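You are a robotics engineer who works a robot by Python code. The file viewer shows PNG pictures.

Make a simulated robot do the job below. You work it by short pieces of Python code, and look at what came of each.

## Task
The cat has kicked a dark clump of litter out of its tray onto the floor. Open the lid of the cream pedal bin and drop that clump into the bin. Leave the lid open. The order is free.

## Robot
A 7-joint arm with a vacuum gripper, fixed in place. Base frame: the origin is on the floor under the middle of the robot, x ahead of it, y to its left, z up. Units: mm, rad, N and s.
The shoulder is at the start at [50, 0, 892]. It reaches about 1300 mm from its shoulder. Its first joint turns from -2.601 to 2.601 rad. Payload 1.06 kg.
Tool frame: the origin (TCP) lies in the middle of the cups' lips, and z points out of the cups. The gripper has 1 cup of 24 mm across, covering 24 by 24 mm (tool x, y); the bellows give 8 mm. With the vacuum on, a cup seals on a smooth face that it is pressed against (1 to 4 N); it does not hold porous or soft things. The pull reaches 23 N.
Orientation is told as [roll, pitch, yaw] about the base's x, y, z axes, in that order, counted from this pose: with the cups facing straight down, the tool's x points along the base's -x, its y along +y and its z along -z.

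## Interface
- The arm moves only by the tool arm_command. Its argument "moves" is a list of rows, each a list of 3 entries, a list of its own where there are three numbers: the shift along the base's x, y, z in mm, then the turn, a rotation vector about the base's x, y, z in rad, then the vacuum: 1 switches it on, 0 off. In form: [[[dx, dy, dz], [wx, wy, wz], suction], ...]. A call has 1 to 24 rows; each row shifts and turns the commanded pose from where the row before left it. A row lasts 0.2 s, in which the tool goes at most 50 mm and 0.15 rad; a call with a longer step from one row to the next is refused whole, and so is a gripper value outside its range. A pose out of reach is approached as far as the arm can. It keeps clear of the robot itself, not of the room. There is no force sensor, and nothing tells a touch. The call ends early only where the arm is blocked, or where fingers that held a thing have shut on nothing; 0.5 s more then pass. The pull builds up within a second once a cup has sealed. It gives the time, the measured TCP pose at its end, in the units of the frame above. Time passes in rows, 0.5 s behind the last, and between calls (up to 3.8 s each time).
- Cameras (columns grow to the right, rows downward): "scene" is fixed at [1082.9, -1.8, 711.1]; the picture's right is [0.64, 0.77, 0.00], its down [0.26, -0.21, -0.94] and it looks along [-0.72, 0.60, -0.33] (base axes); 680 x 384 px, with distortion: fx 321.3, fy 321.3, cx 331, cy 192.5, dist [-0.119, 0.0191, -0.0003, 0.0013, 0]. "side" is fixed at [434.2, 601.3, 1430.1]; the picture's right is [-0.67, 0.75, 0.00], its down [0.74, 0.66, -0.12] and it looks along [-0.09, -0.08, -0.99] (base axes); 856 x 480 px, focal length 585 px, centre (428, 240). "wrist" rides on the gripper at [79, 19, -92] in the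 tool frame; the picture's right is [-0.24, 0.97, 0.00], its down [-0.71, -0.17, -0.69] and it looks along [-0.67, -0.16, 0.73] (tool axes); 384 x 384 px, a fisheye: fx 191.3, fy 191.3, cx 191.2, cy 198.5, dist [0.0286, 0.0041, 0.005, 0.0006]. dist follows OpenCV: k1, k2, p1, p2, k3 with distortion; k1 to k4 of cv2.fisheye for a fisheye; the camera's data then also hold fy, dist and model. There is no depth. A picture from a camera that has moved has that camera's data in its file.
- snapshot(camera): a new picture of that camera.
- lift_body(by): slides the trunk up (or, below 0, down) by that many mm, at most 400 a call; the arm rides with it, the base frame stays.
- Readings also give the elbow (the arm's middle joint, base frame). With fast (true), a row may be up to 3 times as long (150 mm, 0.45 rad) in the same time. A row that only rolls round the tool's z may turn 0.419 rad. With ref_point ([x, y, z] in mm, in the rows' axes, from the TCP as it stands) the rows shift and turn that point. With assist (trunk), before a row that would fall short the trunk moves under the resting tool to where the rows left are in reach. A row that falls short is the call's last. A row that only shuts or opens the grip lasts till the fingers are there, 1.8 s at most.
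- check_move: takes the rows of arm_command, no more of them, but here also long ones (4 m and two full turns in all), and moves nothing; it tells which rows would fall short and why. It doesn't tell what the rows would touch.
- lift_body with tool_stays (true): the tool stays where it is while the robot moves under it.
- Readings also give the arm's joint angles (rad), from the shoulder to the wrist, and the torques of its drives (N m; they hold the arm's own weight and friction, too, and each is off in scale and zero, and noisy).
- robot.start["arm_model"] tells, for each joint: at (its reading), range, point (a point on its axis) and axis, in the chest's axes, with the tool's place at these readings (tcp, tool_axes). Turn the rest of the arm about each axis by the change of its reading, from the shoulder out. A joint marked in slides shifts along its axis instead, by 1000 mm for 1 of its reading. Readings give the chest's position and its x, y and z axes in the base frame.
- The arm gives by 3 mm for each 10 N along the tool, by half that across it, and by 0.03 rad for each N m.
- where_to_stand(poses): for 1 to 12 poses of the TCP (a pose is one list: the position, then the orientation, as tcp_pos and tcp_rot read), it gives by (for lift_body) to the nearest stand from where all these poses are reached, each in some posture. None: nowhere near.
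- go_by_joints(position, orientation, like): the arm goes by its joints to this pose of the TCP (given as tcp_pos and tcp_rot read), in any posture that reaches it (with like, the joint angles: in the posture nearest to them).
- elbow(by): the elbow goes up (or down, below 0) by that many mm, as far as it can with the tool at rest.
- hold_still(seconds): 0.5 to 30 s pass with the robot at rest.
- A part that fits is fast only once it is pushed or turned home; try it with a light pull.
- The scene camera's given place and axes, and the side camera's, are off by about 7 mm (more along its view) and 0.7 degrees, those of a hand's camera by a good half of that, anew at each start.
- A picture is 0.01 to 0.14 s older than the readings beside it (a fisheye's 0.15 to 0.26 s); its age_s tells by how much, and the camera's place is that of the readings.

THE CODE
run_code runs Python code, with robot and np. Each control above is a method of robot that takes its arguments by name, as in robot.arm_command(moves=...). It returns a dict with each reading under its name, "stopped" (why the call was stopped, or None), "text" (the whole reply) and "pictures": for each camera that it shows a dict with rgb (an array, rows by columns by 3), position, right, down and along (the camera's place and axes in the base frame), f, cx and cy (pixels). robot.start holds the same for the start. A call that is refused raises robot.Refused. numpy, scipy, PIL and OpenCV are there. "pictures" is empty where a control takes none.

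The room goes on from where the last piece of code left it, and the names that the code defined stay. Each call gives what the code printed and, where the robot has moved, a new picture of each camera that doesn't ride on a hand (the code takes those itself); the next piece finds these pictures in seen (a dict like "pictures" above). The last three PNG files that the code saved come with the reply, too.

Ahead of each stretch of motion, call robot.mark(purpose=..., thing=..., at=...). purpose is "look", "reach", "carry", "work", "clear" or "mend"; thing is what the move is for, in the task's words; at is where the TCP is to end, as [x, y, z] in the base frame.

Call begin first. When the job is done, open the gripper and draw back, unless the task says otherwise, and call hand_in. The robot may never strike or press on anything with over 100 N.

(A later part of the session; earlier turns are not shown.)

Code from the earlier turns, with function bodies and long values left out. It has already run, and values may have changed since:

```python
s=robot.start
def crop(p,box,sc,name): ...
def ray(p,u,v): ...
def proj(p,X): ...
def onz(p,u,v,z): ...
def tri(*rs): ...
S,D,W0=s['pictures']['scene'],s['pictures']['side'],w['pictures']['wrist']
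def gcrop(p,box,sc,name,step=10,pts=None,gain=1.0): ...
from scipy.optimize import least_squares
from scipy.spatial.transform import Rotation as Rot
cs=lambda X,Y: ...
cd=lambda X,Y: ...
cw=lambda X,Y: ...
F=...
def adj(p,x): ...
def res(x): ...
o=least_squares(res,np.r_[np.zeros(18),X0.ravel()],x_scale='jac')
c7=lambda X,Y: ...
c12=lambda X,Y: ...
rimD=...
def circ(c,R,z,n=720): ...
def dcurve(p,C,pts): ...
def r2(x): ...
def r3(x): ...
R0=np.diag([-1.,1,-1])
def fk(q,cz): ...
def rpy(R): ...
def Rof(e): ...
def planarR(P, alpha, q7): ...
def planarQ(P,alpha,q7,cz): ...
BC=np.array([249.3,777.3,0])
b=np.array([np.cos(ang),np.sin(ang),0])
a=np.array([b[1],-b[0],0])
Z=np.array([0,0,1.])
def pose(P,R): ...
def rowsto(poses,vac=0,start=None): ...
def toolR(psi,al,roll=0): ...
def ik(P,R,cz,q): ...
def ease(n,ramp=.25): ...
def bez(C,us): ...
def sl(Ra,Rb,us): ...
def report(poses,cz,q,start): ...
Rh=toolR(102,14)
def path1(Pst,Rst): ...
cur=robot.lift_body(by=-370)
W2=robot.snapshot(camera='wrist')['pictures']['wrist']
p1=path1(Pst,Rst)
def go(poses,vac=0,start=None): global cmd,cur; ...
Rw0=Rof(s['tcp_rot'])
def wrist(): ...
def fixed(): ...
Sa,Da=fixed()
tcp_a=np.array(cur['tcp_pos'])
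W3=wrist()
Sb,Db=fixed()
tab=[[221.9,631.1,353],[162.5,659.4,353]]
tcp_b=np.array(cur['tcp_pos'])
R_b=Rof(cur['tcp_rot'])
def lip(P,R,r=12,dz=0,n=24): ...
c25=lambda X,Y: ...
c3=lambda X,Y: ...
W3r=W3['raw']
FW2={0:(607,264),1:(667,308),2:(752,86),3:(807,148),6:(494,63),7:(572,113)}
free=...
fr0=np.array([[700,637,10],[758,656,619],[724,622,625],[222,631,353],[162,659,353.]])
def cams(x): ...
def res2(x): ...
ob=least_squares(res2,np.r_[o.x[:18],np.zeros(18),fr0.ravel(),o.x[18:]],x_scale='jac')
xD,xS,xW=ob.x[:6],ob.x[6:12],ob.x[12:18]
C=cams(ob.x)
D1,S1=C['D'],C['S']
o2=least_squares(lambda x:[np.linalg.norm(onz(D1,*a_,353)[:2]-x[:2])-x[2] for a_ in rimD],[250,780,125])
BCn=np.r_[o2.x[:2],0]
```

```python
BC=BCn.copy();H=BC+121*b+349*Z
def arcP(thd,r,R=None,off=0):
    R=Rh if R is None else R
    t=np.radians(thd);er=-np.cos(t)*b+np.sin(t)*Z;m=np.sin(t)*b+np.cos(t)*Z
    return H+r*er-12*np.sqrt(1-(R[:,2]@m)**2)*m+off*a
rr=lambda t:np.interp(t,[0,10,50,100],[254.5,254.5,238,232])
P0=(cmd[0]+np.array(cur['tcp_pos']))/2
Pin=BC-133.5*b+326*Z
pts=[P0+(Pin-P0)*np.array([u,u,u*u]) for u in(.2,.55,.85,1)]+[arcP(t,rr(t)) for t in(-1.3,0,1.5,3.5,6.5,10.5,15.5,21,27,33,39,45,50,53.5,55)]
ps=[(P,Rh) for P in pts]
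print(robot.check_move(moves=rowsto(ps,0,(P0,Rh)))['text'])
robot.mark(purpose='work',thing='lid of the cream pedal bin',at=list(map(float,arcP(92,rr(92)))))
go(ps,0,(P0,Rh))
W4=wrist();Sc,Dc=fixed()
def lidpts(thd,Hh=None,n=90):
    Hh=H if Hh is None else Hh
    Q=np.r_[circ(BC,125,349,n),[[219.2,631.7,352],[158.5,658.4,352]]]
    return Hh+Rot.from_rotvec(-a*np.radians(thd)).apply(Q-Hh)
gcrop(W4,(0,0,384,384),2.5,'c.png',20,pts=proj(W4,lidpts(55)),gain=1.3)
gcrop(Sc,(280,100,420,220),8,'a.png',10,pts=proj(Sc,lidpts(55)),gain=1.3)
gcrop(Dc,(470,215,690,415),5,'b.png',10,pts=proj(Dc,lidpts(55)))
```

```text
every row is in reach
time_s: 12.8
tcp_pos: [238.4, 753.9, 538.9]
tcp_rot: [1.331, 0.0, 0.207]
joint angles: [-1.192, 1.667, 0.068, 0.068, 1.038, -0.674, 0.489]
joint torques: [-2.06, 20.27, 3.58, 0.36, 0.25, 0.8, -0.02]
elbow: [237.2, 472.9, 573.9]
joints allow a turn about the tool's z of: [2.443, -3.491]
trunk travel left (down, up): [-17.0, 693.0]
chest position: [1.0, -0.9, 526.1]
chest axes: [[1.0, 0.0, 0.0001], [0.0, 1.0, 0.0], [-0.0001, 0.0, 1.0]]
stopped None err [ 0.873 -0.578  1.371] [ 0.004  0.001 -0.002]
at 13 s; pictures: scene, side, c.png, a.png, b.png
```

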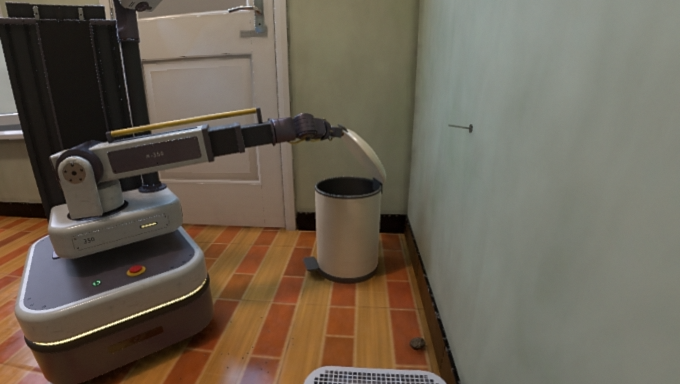

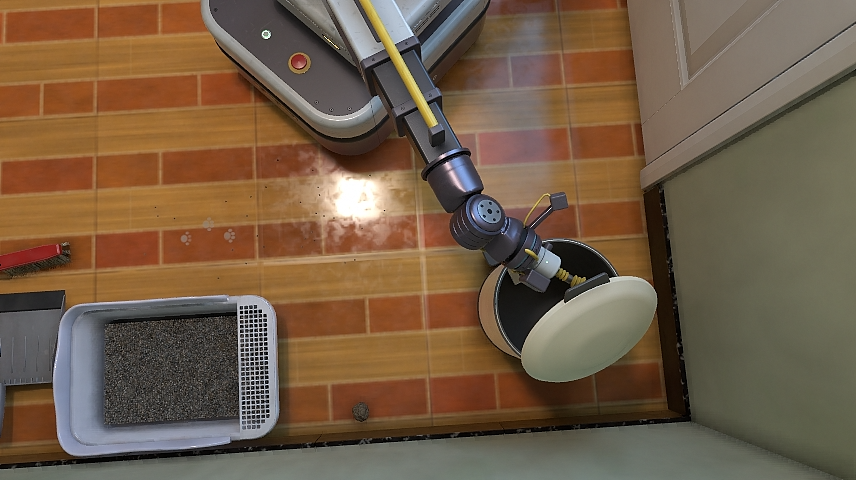

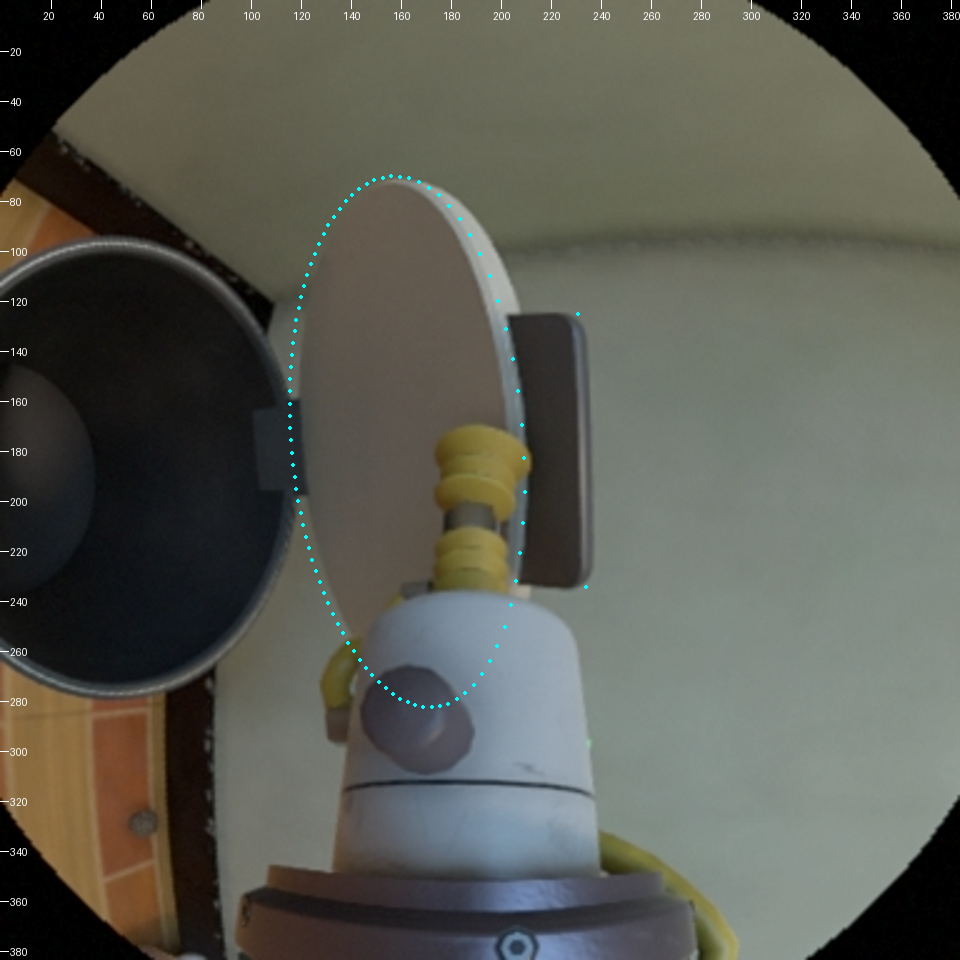

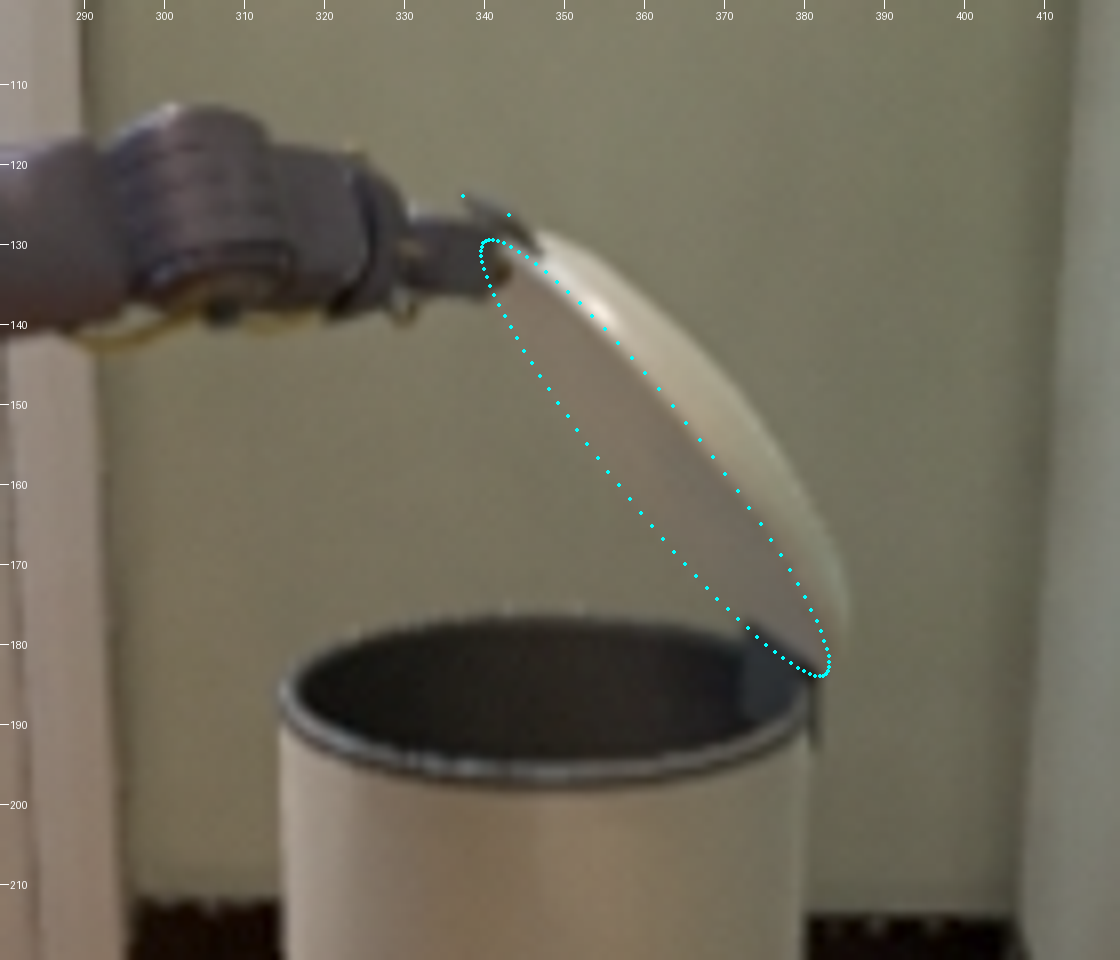

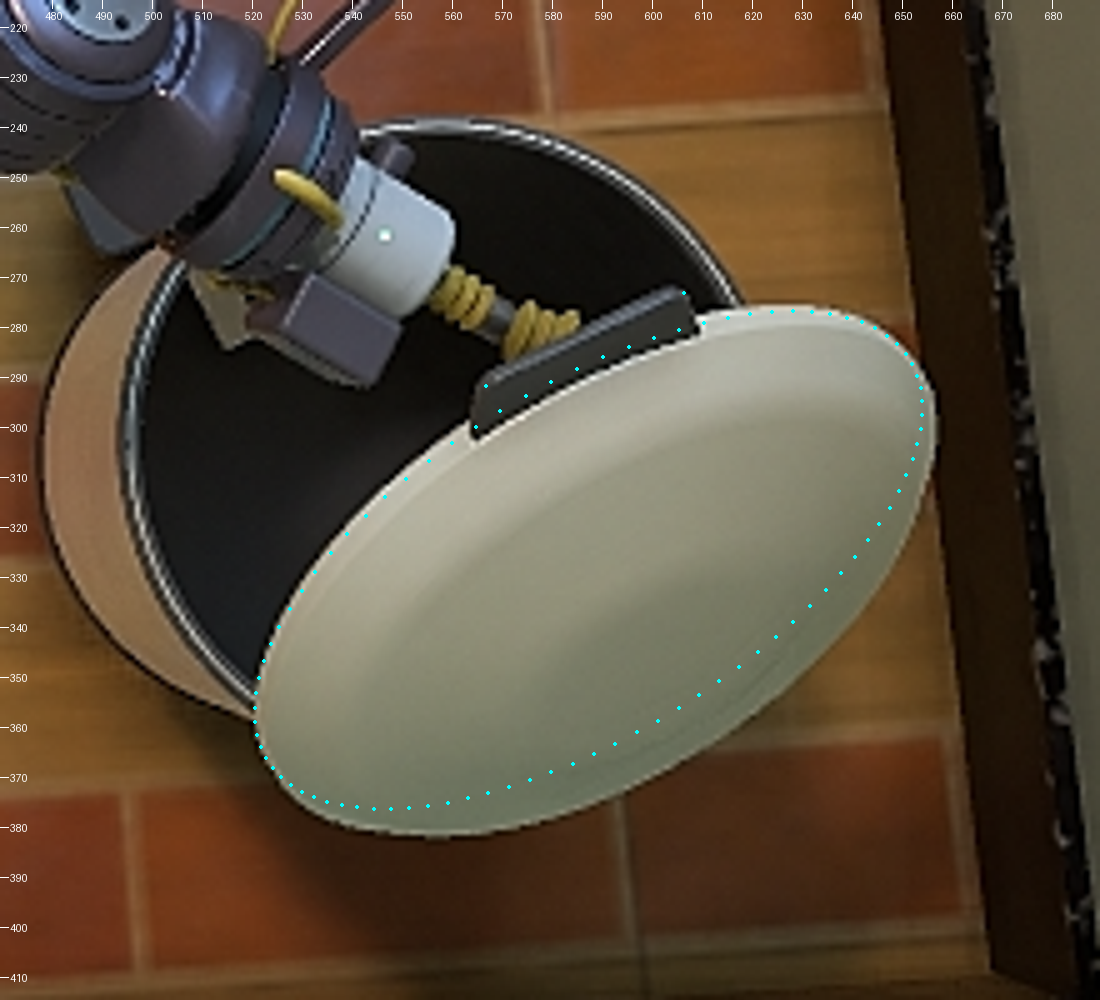

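```python
ps=[(arcP(t,237.5),Rh) for t in(57,61,66,71.5,77,81.5,85,87.5,89.5,91,92)]
go(ps,0,cmd)
W5=wrist();Sd,Dd=fixed()
H2=BC+125*b+349*Z
gcrop(W5,(0,0,384,384),2.5,'c.png',20,pts=proj(W5,lidpts(92,H2)),gain=1.3)
gcrop(Sd,(300,90,440,220),8,'a.png',10,pts=proj(Sd,lidpts(92,H2)),gain=1.3)
gcrop(Dd,(470,225,700,445),4.5,'b.png',10,pts=proj(Dd,lidpts(92,H2)))
```

```text
time_s: 15.3
tcp_pos: [296.7, 888.1, 584.7]
tcp_rot: [1.331, 0.002, 0.209]
joint angles: [-1.185, 1.71, 0.143, 0.143, 0.998, -0.7, 0.541]
joint torques: [-2.58, 26.59, 3.81, 0.34, 0.37, 0.61, 0.03]
elbow: [296.9, 615.7, 618.4]
joints allow a turn about the tool's z of: [2.443, -3.491]
trunk travel left (down, up): [-17.0, 693.0]
chest position: [1.0, -0.8, 526.1]
chest axes: [[1.0, 0.0, 0.0], [0.0, 1.0, -0.0002], [0.0, 0.0002, 1.0]]
stopped None err [ 0.393  0.35  -1.909] [ 0.004  0.003 -0.   ]
at 15 s; pictures: scene, side, c.png, a.png, b.png
```

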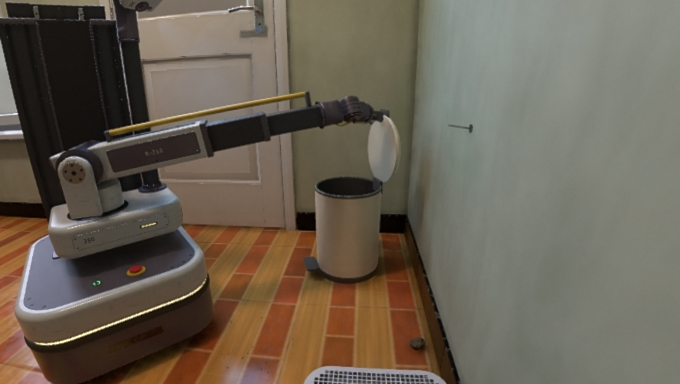

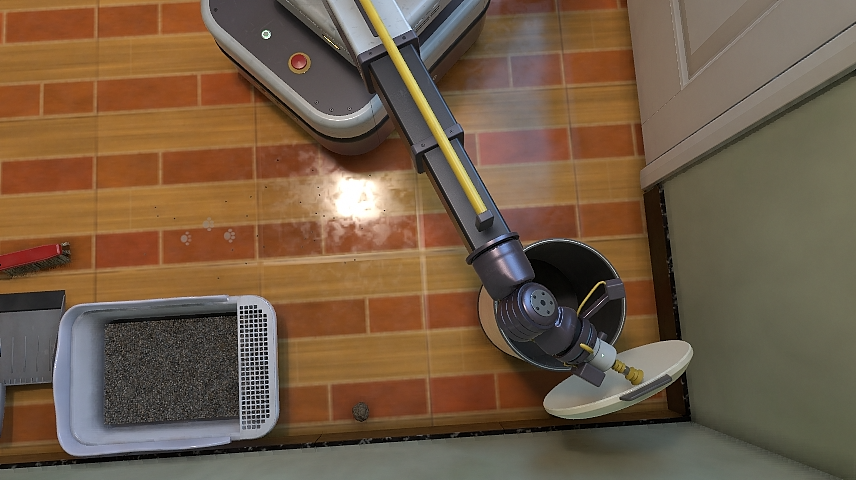

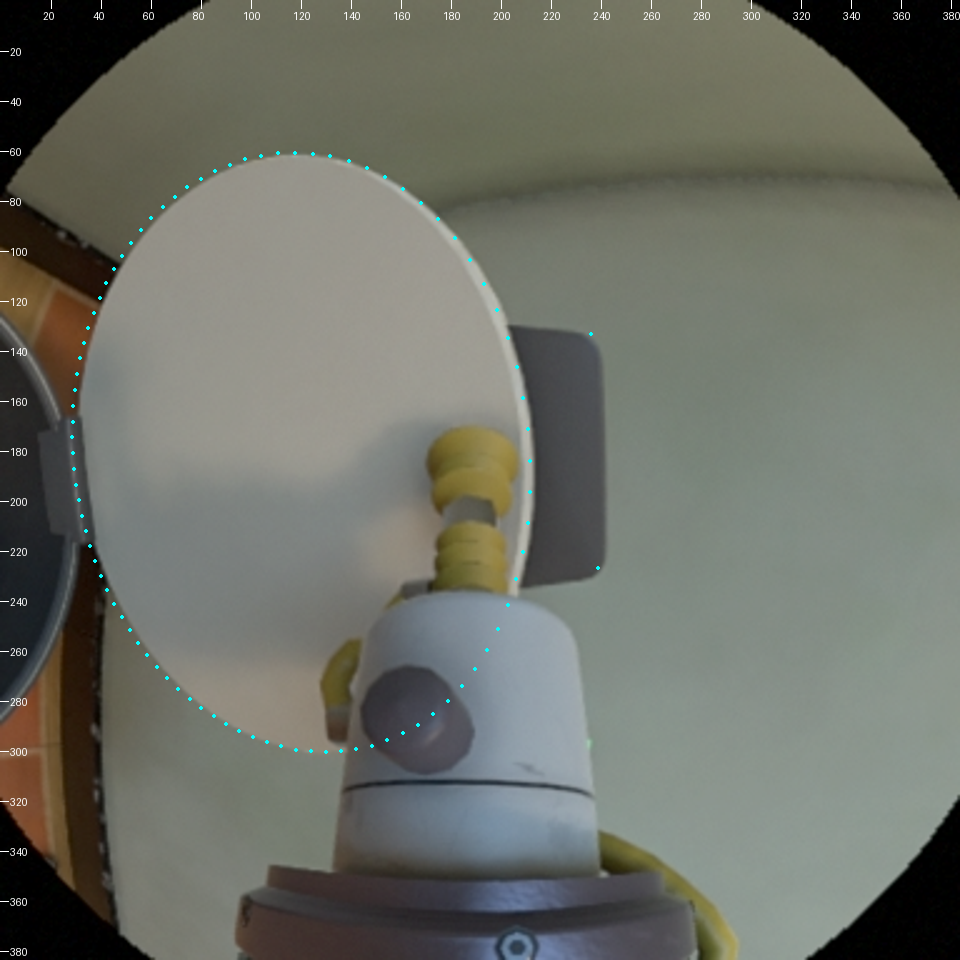

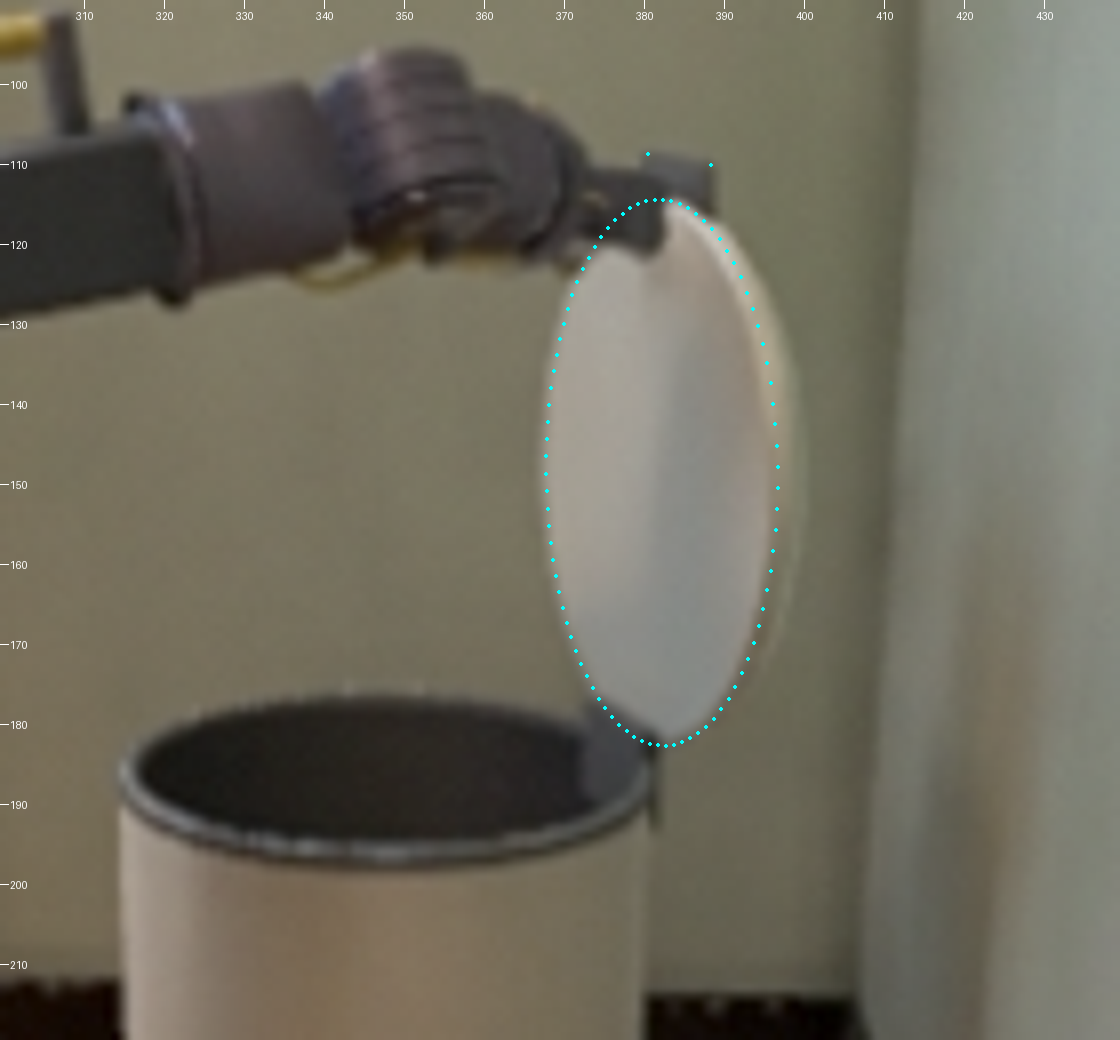

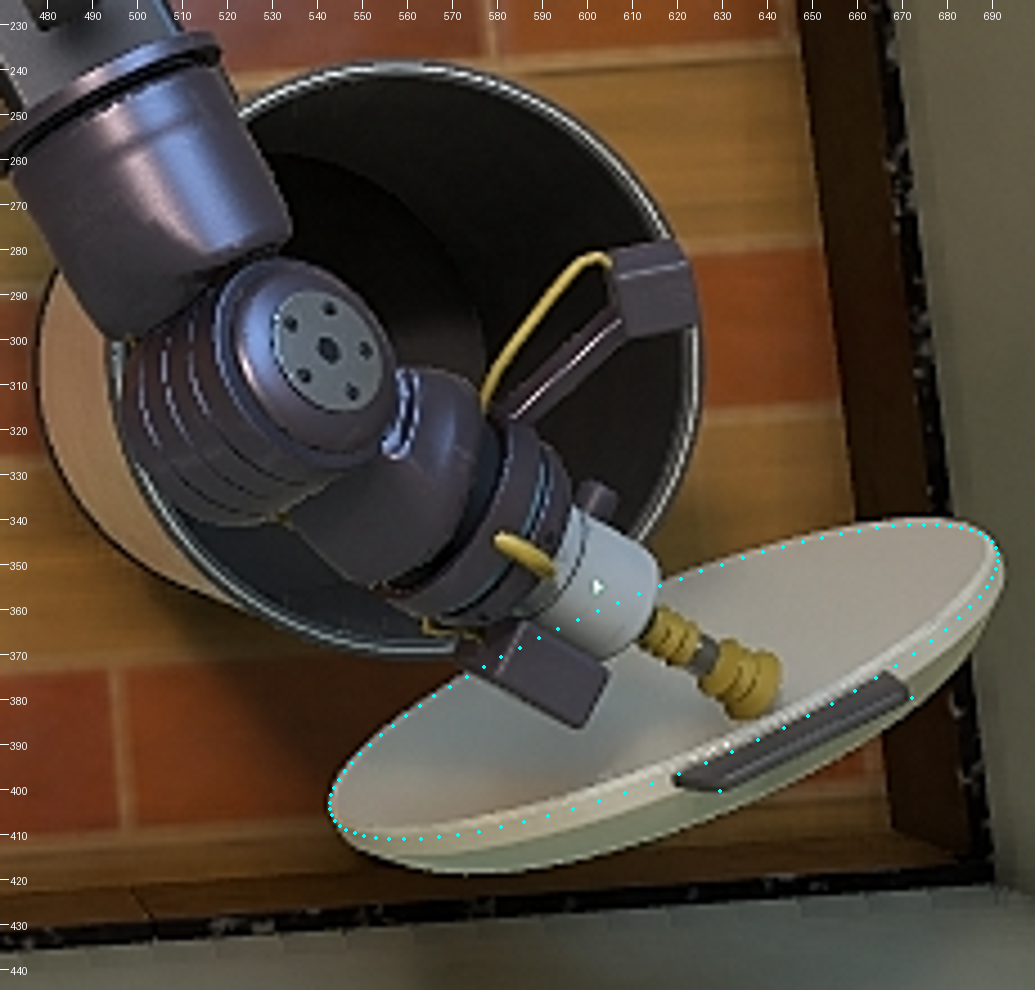

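```python
W6=wrist();Se,De=fixed()
gcrop(W6,(0,0,384,384),2,'c.png',20,pts=proj(W6,lidpts(92,H2)),gain=1.3)
gcrop(De,(470,225,720,465),4,'b.png',10,pts=proj(Dd,lidpts(92,H2)))
```

```text
at 15 s; pictures: c.png, b.png
```

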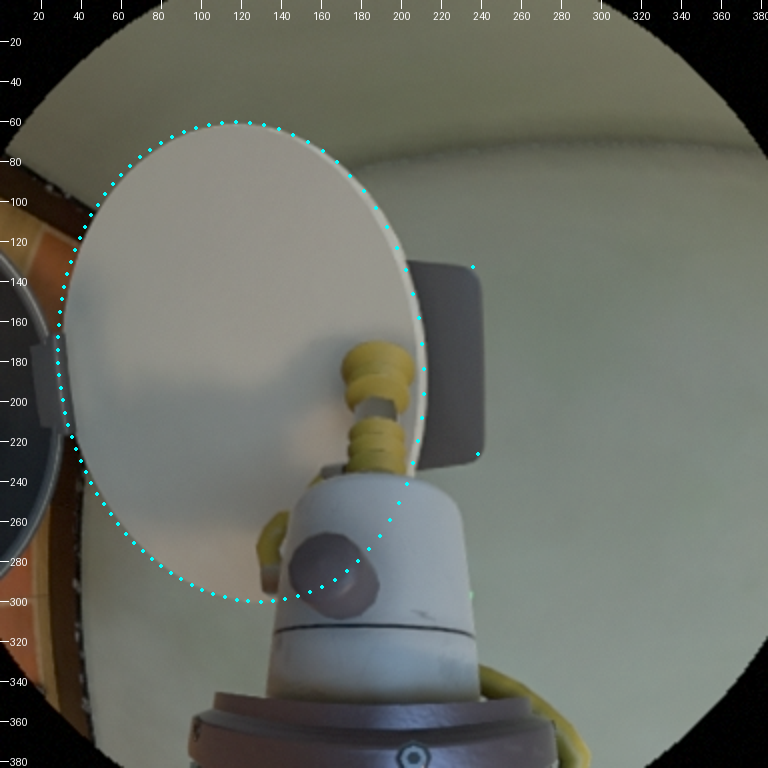

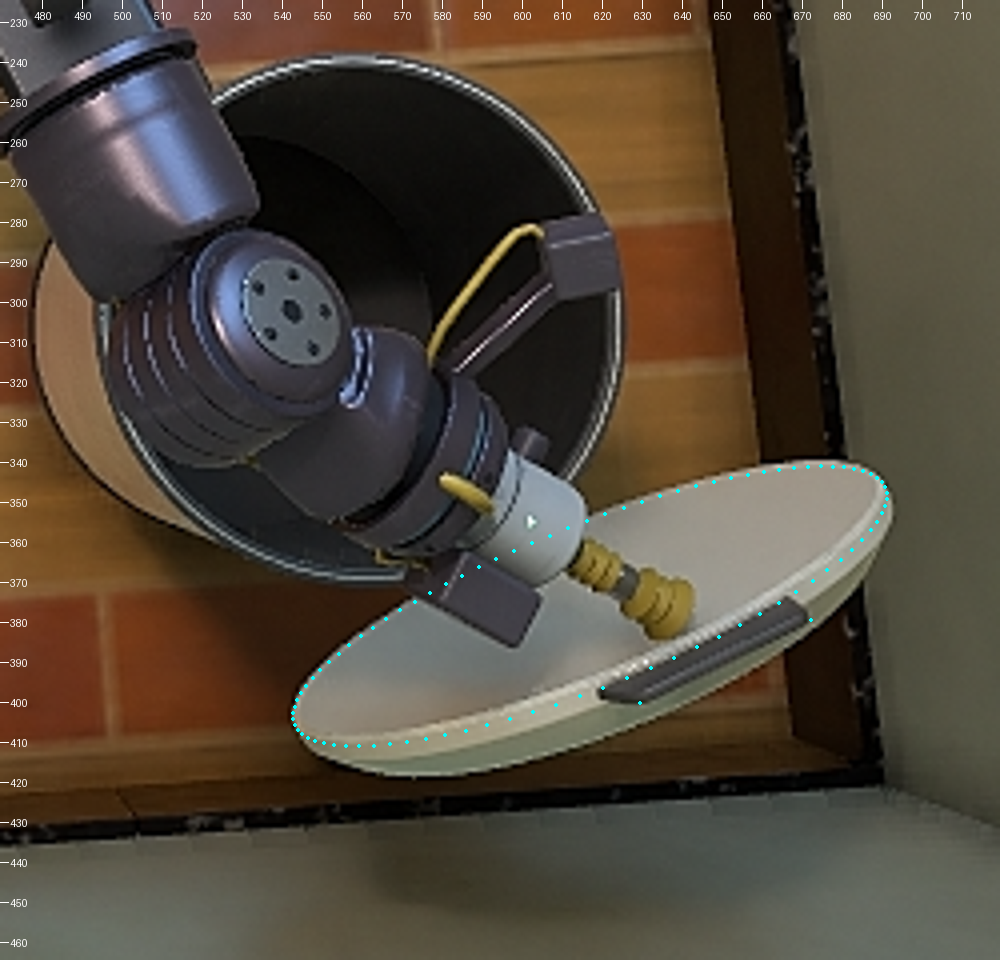

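```python
robot.mark(purpose='work',thing='lid of the cream pedal bin',at=list(map(float,arcP(98,237.5))))
ps=[(arcP(t,237.5),Rh) for t in(93,94.7,96.2,97.3,98)]
go(ps,0,cmd)
W6=wrist();Se,De=fixed()
gcrop(W6,(0,0,384,384),2,'c.png',20,pts=proj(W6,lidpts(97.3,H2)),gain=1.3)
gcrop(De,(470,225,720,465),4,'b.png',10,pts=proj(Dd,lidpts(97.3,H2)))
```

```text
time_s: 16.6
tcp_pos: [307.1, 909.2, 586.4]
tcp_rot: [1.331, 0.002, 0.207]
joint angles: [-1.183, 1.707, 0.155, 0.155, 1.004, -0.7, 0.536]
joint torques: [-1.6, 26.3, 8.46, 6.13, 0.23, 1.11, 0.13]
elbow: [307.0, 636.4, 619.5]
joints allow a turn about the tool's z of: [2.443, -3.491]
trunk travel left (down, up): [-17.0, 693.0]
chest position: [0.9, -0.9, 526.1]
chest axes: [[1.0, 0.0001, 0.0001], [-0.0001, 1.0, 0.0001], [-0.0001, -0.0001, 1.0]]
stopped None err [ 0.655 -1.535  1.239] [ 0.004  0.003 -0.002]
at 17 s; pictures: scene, side, c.png, b.png
```

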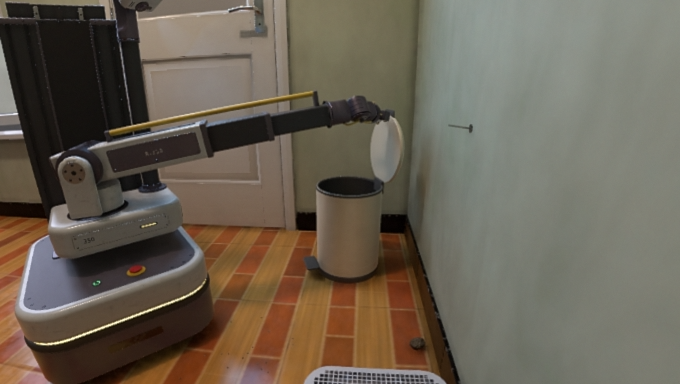

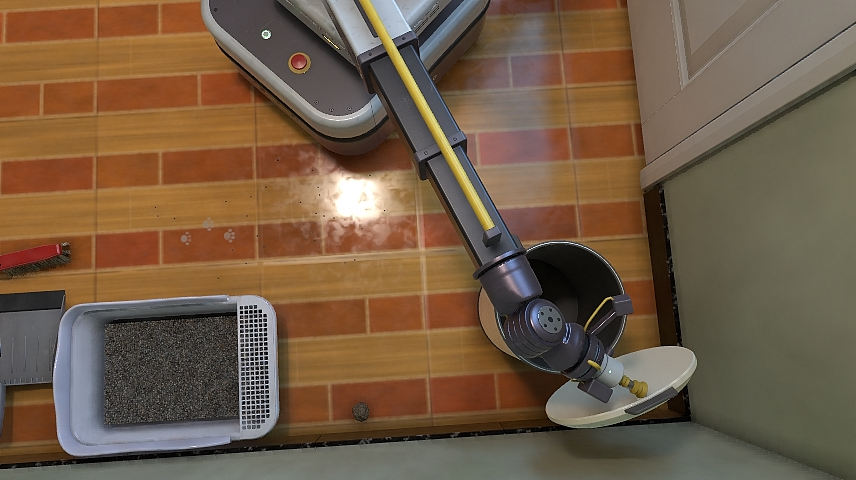

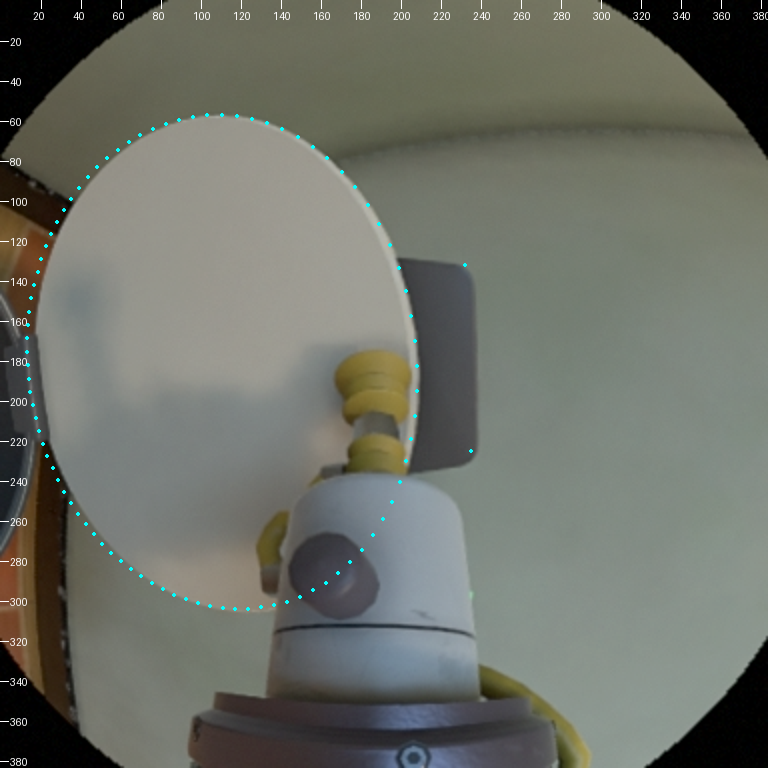

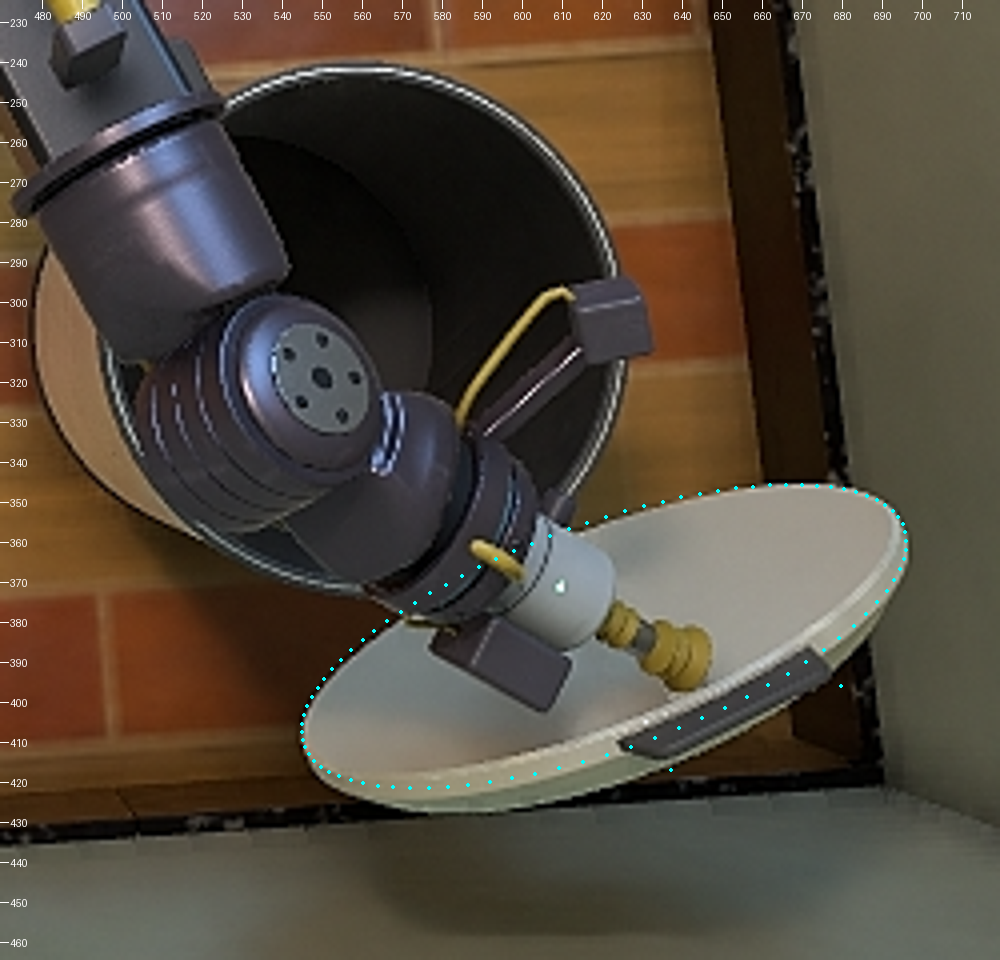

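```python
Pa=cmd[0].copy()
ps=[(Pa-d*b+a*max(0,d-22)*.25,Rh) for d in(2.5,6,10,14,19,26,35,44,50)]
robot.mark(purpose='clear',thing='lid of the cream pedal bin',at=list(map(float,ps[-1][0])))
go(ps,0,cmd)
W7=wrist();Sf,Df=fixed()
gcrop(W7,(0,0,384,384),2,'c.png',20,pts=proj(W7,lidpts(94,H2)),gain=1.3)
gcrop(Df,(470,225,720,465),4,'b.png',10,pts=np.r_[proj(Df,lidpts(94,H2)),proj(Df,circ(BC,123,346,60))])
```

```text
time_s: 18.7
tcp_pos: [293.1, 862.4, 585.0]
tcp_rot: [1.331, 0.002, 0.207]
joint angles: [-1.176, 1.714, 0.133, 0.131, 1.002, -0.71, 0.539]
joint torques: [-2.27, 25.96, 4.42, 0.86, 0.3, 0.52, 0.04]
elbow: [293.9, 589.0, 616.1]
joints allow a turn about the tool's z of: [2.443, -3.491]
trunk travel left (down, up): [-17.0, 693.0]
chest position: [1.0, -0.8, 526.1]
chest axes: [[1.0, 0.0, 0.0], [0.0, 1.0, -0.0002], [0.0, 0.0002, 1.0]]
stopped None err [ 0.428  0.238 -0.161] [ 0.004  0.003 -0.002]
at 19 s; pictures: scene, side, c.png, b.png
```

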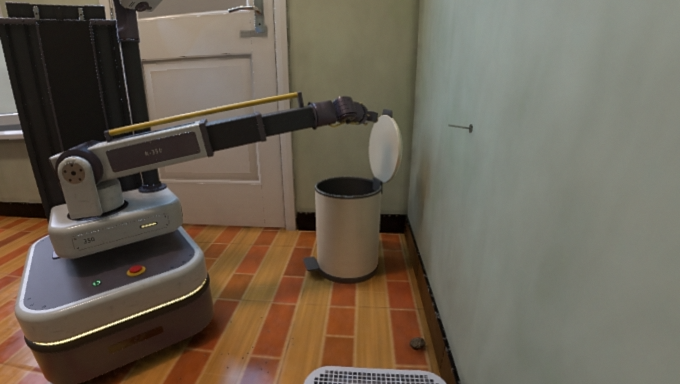

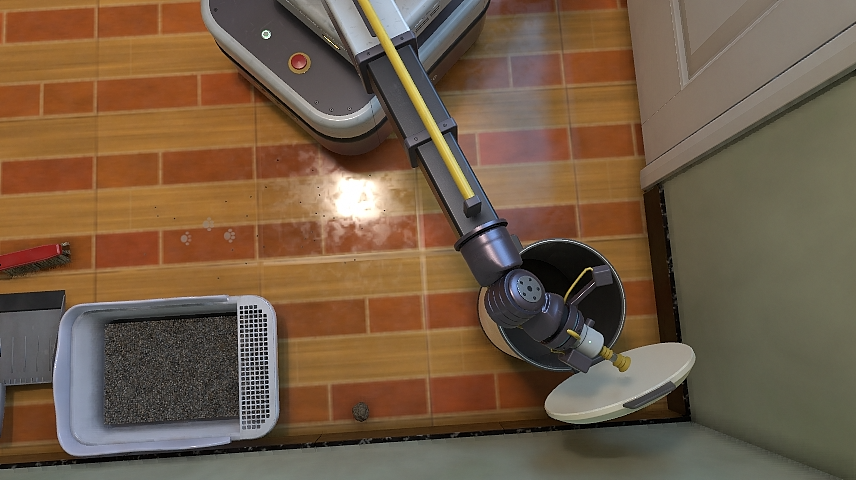

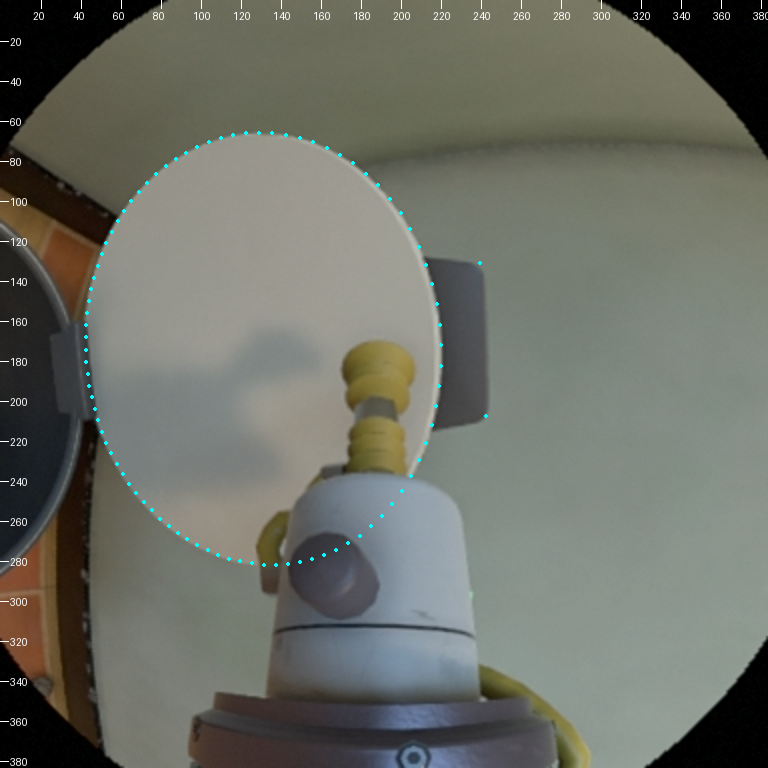

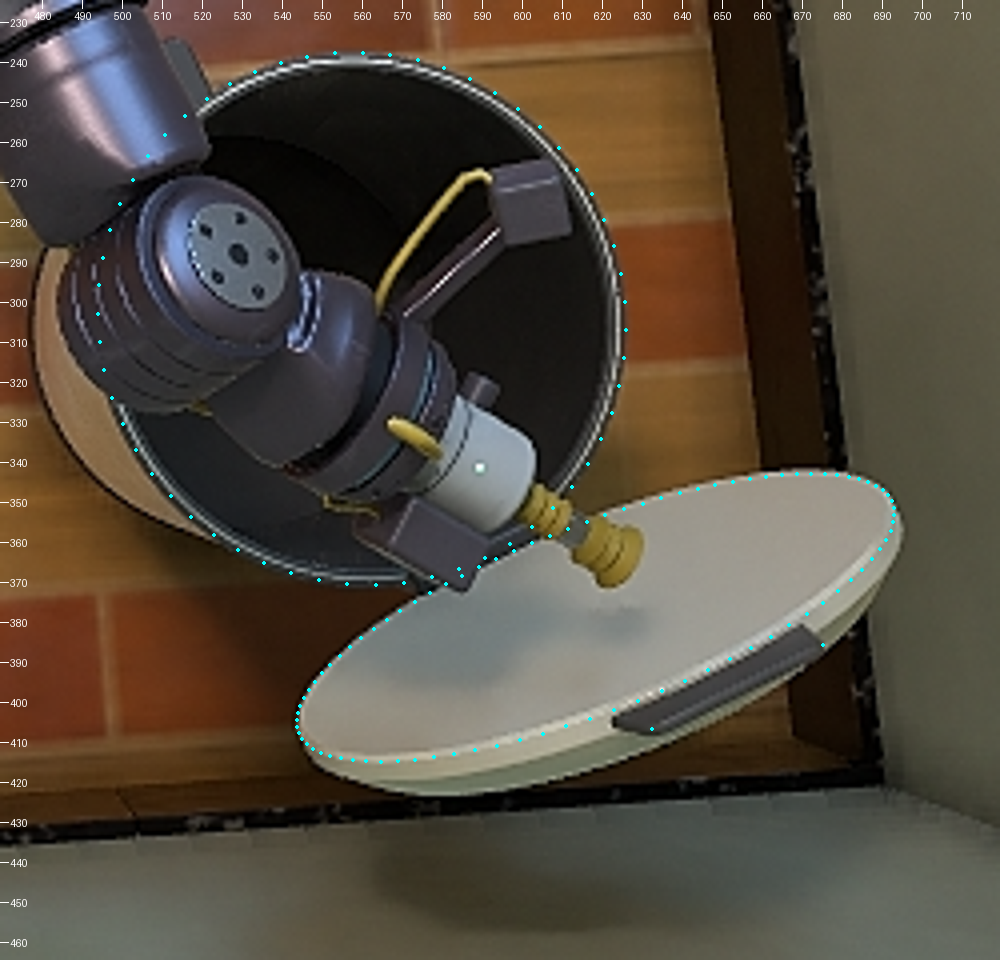

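```python
print('skirt',[onz(D1,*cd(*q),0)[:2].sum() for q in[(275,942),(810,906)]],[onz(S1,*cs(*q),0)[:2].sum() for q in[(1120,470),(1200,780)]],'wall',onz(D1,*cd(400,972),102)[:2].sum())
CL=np.array([697.6,639.1,10]);nw=np.array([1,1,0])/2**.5;tw=np.array([-1,1,0])/2**.5
def downR(yaw,lean):return (Rot.from_rotvec(-tw*np.radians(lean))*Rot.from_euler('z',yaw,degrees=True)).as_matrix()@R0
Rc=downR(-30,4);print(Rc[:,2])
SP=[((0,0,-5),12),((0,0,-35),9),((0,0,-75),25),((-30,0,-72),19),((-30,0,-97),19),((0,0,-130),36),((0,0,-193),52),((79,19,-95),26)]
LID=np.concatenate([H2+Rot.from_rotvec(-a*np.radians(94)).apply(circ(BC,r_,349,80)-H2) for r_ in(125,100,75,50,25)]+[lidpts(94,H2)[-2:]])
BODY=np.concatenate([circ(BC,123,z_,100) for z_ in np.linspace(0,347,25)])
NAIL=np.linspace([756,657,621],[722,623,627],6)
def clear(poses):
    for P,R in poses:
        c=[(P+R@np.array(p_),r_) for p_,r_ in SP]
        wc=P-193*R[:,2];sh=np.array([51,-1,526.]);c+=[(wc+(sh-wc)*t,55) for t in(.1,.2,.3,.4)]
        print(np.round(P),[int(min(np.linalg.norm(O-x,axis=1).min()-r_ for x,r_ in c)) for O in(LID,BODY,NAIL)],int(min((1413-x[0]-x[1])/2**.5-r_ for x,r_ in c)))
Pp=np.array([697.6,639.1,24])-50*Rc[:,2]
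us=ease(22,.22)
P0=cmd[0]
p2=list(zip(bez([P0,P0+150*a-110*b-60*Z,Pp+230*Z-50*nw+30*tw,Pp],us),sl(Rh,Rc,np.sin(np.clip(us/.92,0,1)*np.pi/2)*.35+.65*np.clip(us/.92,0,1))))
report(p2,526.1,cur['joint angles'],cmd);clear(p2)
print(robot.check_move(moves=rowsto(p2+[(np.array([697.6,639.1,15]),Rc)],0,cmd))['text'])
```

```text
skirt [np.float64(1402.0150747816706), np.float64(1401.3680095230716)] [np.float64(1403.2778937038208), np.float64(1404.1384298912885)] wall 1414.3844573272822
[ 0.049  0.049 -0.998]
[296. 857. 583.] q [-1.17  1.71  0.13  0.13  0.98 -0.72  0.56] step 6 0.016 bin 94 wall 185/288
[305. 843. 577.] q [-1.16  1.72  0.13  0.13  0.92 -0.74  0.62] step 18 0.047 bin 88 wall 189/293
[321. 822. 566.] q [-1.14  1.72  0.12  0.12  0.85 -0.78  0.7 ] step 28 0.073 bin 86 wall 193/299
[342. 798. 550.] q [-1.11  1.72  0.11  0.11  0.76 -0.83  0.78] step 35 0.091 bin 97 wall 195/301
[366. 775. 530.] q [-1.07  1.71  0.11  0.11  0.68 -0.88  0.86] step 39 0.099 bin 119 wall 194/300
[391. 754. 509.] q [-1.04  1.7   0.11  0.11  0.61 -0.93  0.92] step 39 0.099 bin 146 wall 191/296
[416. 735. 486.] q [-1.01  1.69  0.11  0.11  0.55 -0.98  0.97] step 39 0.097 bin 174 wall 186/287
[442. 719. 461.] q [-0.98  1.67  0.11  0.11  0.49 -1.03  1.01] step 39 0.095 bin 203 wall 180/277
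[468. 704. 436.] q [-0.95  1.65  0.12  0.12  0.43 -1.07  1.05] step 39 0.093 bin 232 wall 172/263
[493. 691. 409.] q [-0.92  1.62  0.12  0.12  0.38 -1.11  1.08] step 39 0.090 bin 261 wall 164/248
[518. 679. 381.] q [-0.9   1.6   0.13  0.13  0.32 -1.14  1.11] step 39 0.087 bin 288 wall 154/232
[543. 669. 352.] q [-0.88  1.57  0.14  0.14  0.28 -1.17  1.14] step 39 0.084 bin 314 wall 144/214
[566. 660. 323.] q [-0.86  1.54  0.15  0.15  0.23 -1.2   1.17] step 39 0.080 bin 340 wall 134/195
[589. 652. 292.] q [-0.84  1.5   0.16  0.16  0.18 -1.22  1.19] step 39 0.077 bin 364 wall 123/176
[611. 646. 260.] q [-0.83  1.47  0.17  0.17  0.14 -1.23  1.22] step 39 0.073 bin 386 wall 112/156
[631. 641. 227.] q [-0.81  1.44  0.18  0.18  0.1  -1.25  1.24] step 39 0.069 bin 407 wall 101/137
[650. 638. 192.] q [-0.8   1.4   0.19  0.19  0.06 -1.26  1.27] step 39 0.065 bin 426 wall 90/118
[666. 636. 157.] q [-0.8   1.37  0.2   0.2   0.03 -1.27  1.29] step 39 0.060 bin 442 wall 80/99
[680. 635. 124.] q [-0.79  1.34  0.21  0.21 -0.   -1.27  1.31] step 35 0.044 bin 455 wall 71/84
[689. 636.  98.] q [-0.78  1.31  0.22  0.22  0.   -1.24  1.31] step 28 0.000 bin 463 wall 64/78
[694. 636.  80.] q [-0.78  1.29  0.22  0.22  0.   -1.22  1.3 ] step 18 0.000 bin 468 wall 60/74
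[695. 637.  74.] q [-0.78  1.29  0.23  0.23  0.   -1.22  1.3 ] step 6 0.000 bin 469 wall 59/72
[296. 857. 583.] [40, 225, 339] 174
[305. 843. 577.] [48, 222, 332] 178
[321. 822. 566.] [60, 211, 321] 182
[342. 798. 550.] [73, 194, 305] 184
[366. 775. 530.] [82, 173, 288] 183
[391. 754. 509.] [92, 154, 270] 180
[416. 735. 486.] [105, 139, 251] 175
[442. 719. 461.] [123, 131, 231] 168
[468. 704. 436.] [145, 131, 213] 161
[493. 691. 409.] [158, 141, 195] 152
[518. 679. 381.] [159, 141, 179] 142
[543. 669. 352.] [165, 137, 168] 132
[566. 660. 323.] [174, 139, 161] 121
[589. 652. 292.] [189, 148, 161] 110
[611. 646. 260.] [207, 163, 169] 97
[631. 641. 227.] [229, 182, 184] 83
[650. 638. 192.] [254, 200, 206] 64
[666. 636. 157.] [281, 217, 233] 46
[680. 635. 124.] [306, 229, 261] 31
[689. 636.  98.] [317, 234, 280] 24
[694. 636.  80.] [324, 236, 294] 20
[695. 637.  74.] [326, 237, 299] 18
every row is in reach
at 19 s; pictures: scene, side
```

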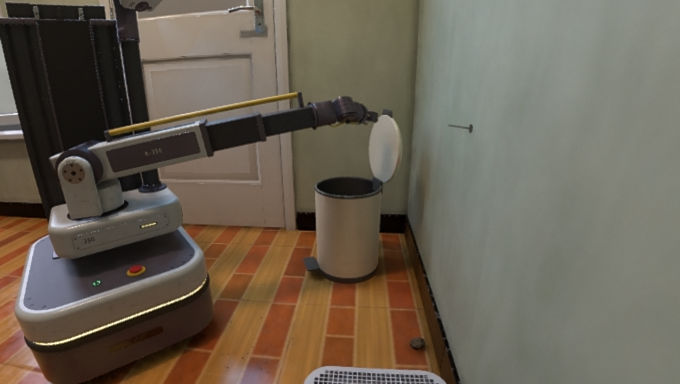

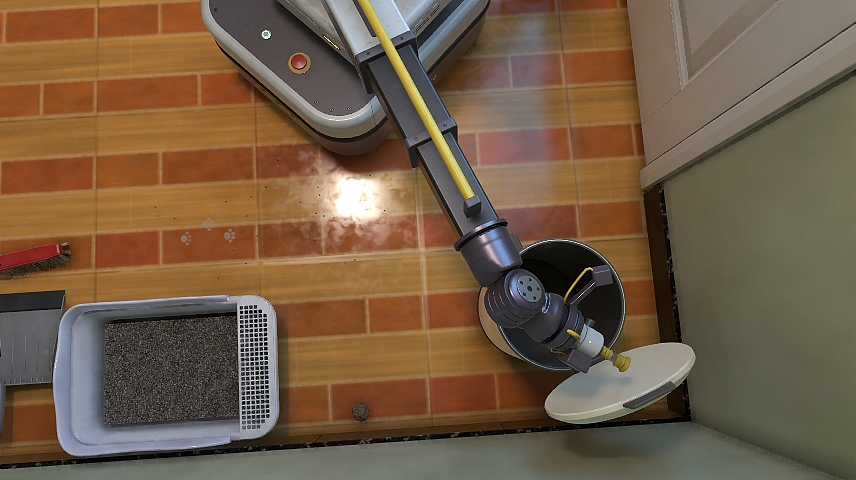

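```python
robot.mark(purpose='reach',thing='dark clump of litter',at=[697.6,639.1,20.])
go(p2,0,cmd)
W8=wrist();Sg,Dg=fixed()
gcrop(W8,(0,0,384,384),2.5,'c.png',20,pts=proj(W8,[CL,CL+14*Z]),gain=1.3)
gcrop(W8,(140,90,240,210),9,'b.png',10,pts=np.r_[proj(W8,[CL,CL+14*Z]),proj(W8,lip(*cmd))],gain=1.6)
gcrop(Sg,(385,285,455,365),11,'a.png',10,pts=np.r_[proj(Sg,[CL,CL+14*Z]),proj(Sg,lip(*cmd))],gain=1.6)
```

```text
time_s: 23.4
tcp_pos: [698.0, 637.3, 72.6]
tcp_rot: [0.067, -0.024, -0.523]
joint angles: [-0.778, 1.288, 0.227, 0.227, -0.005, -1.216, 1.304]
joint torques: [-2.75, 30.64, -9.87, -10.15, -0.16, 0.38, 0.03]
elbow: [618.6, 564.0, 292.0]
joints allow a turn about the tool's z of: [1.571, -4.189]
trunk travel left (down, up): [-17.0, 693.0]
chest position: [1.0, -0.8, 526.1]
chest axes: [[1.0, 0.0, 0.0], [0.0, 1.0, -0.0002], [0.0, 0.0002, 1.0]]
stopped None err [ 2.866  0.666 -1.278] [-0.003 -0.005  0.001]
at 23 s; pictures: scene, side, c.png, b.png, a.png
```

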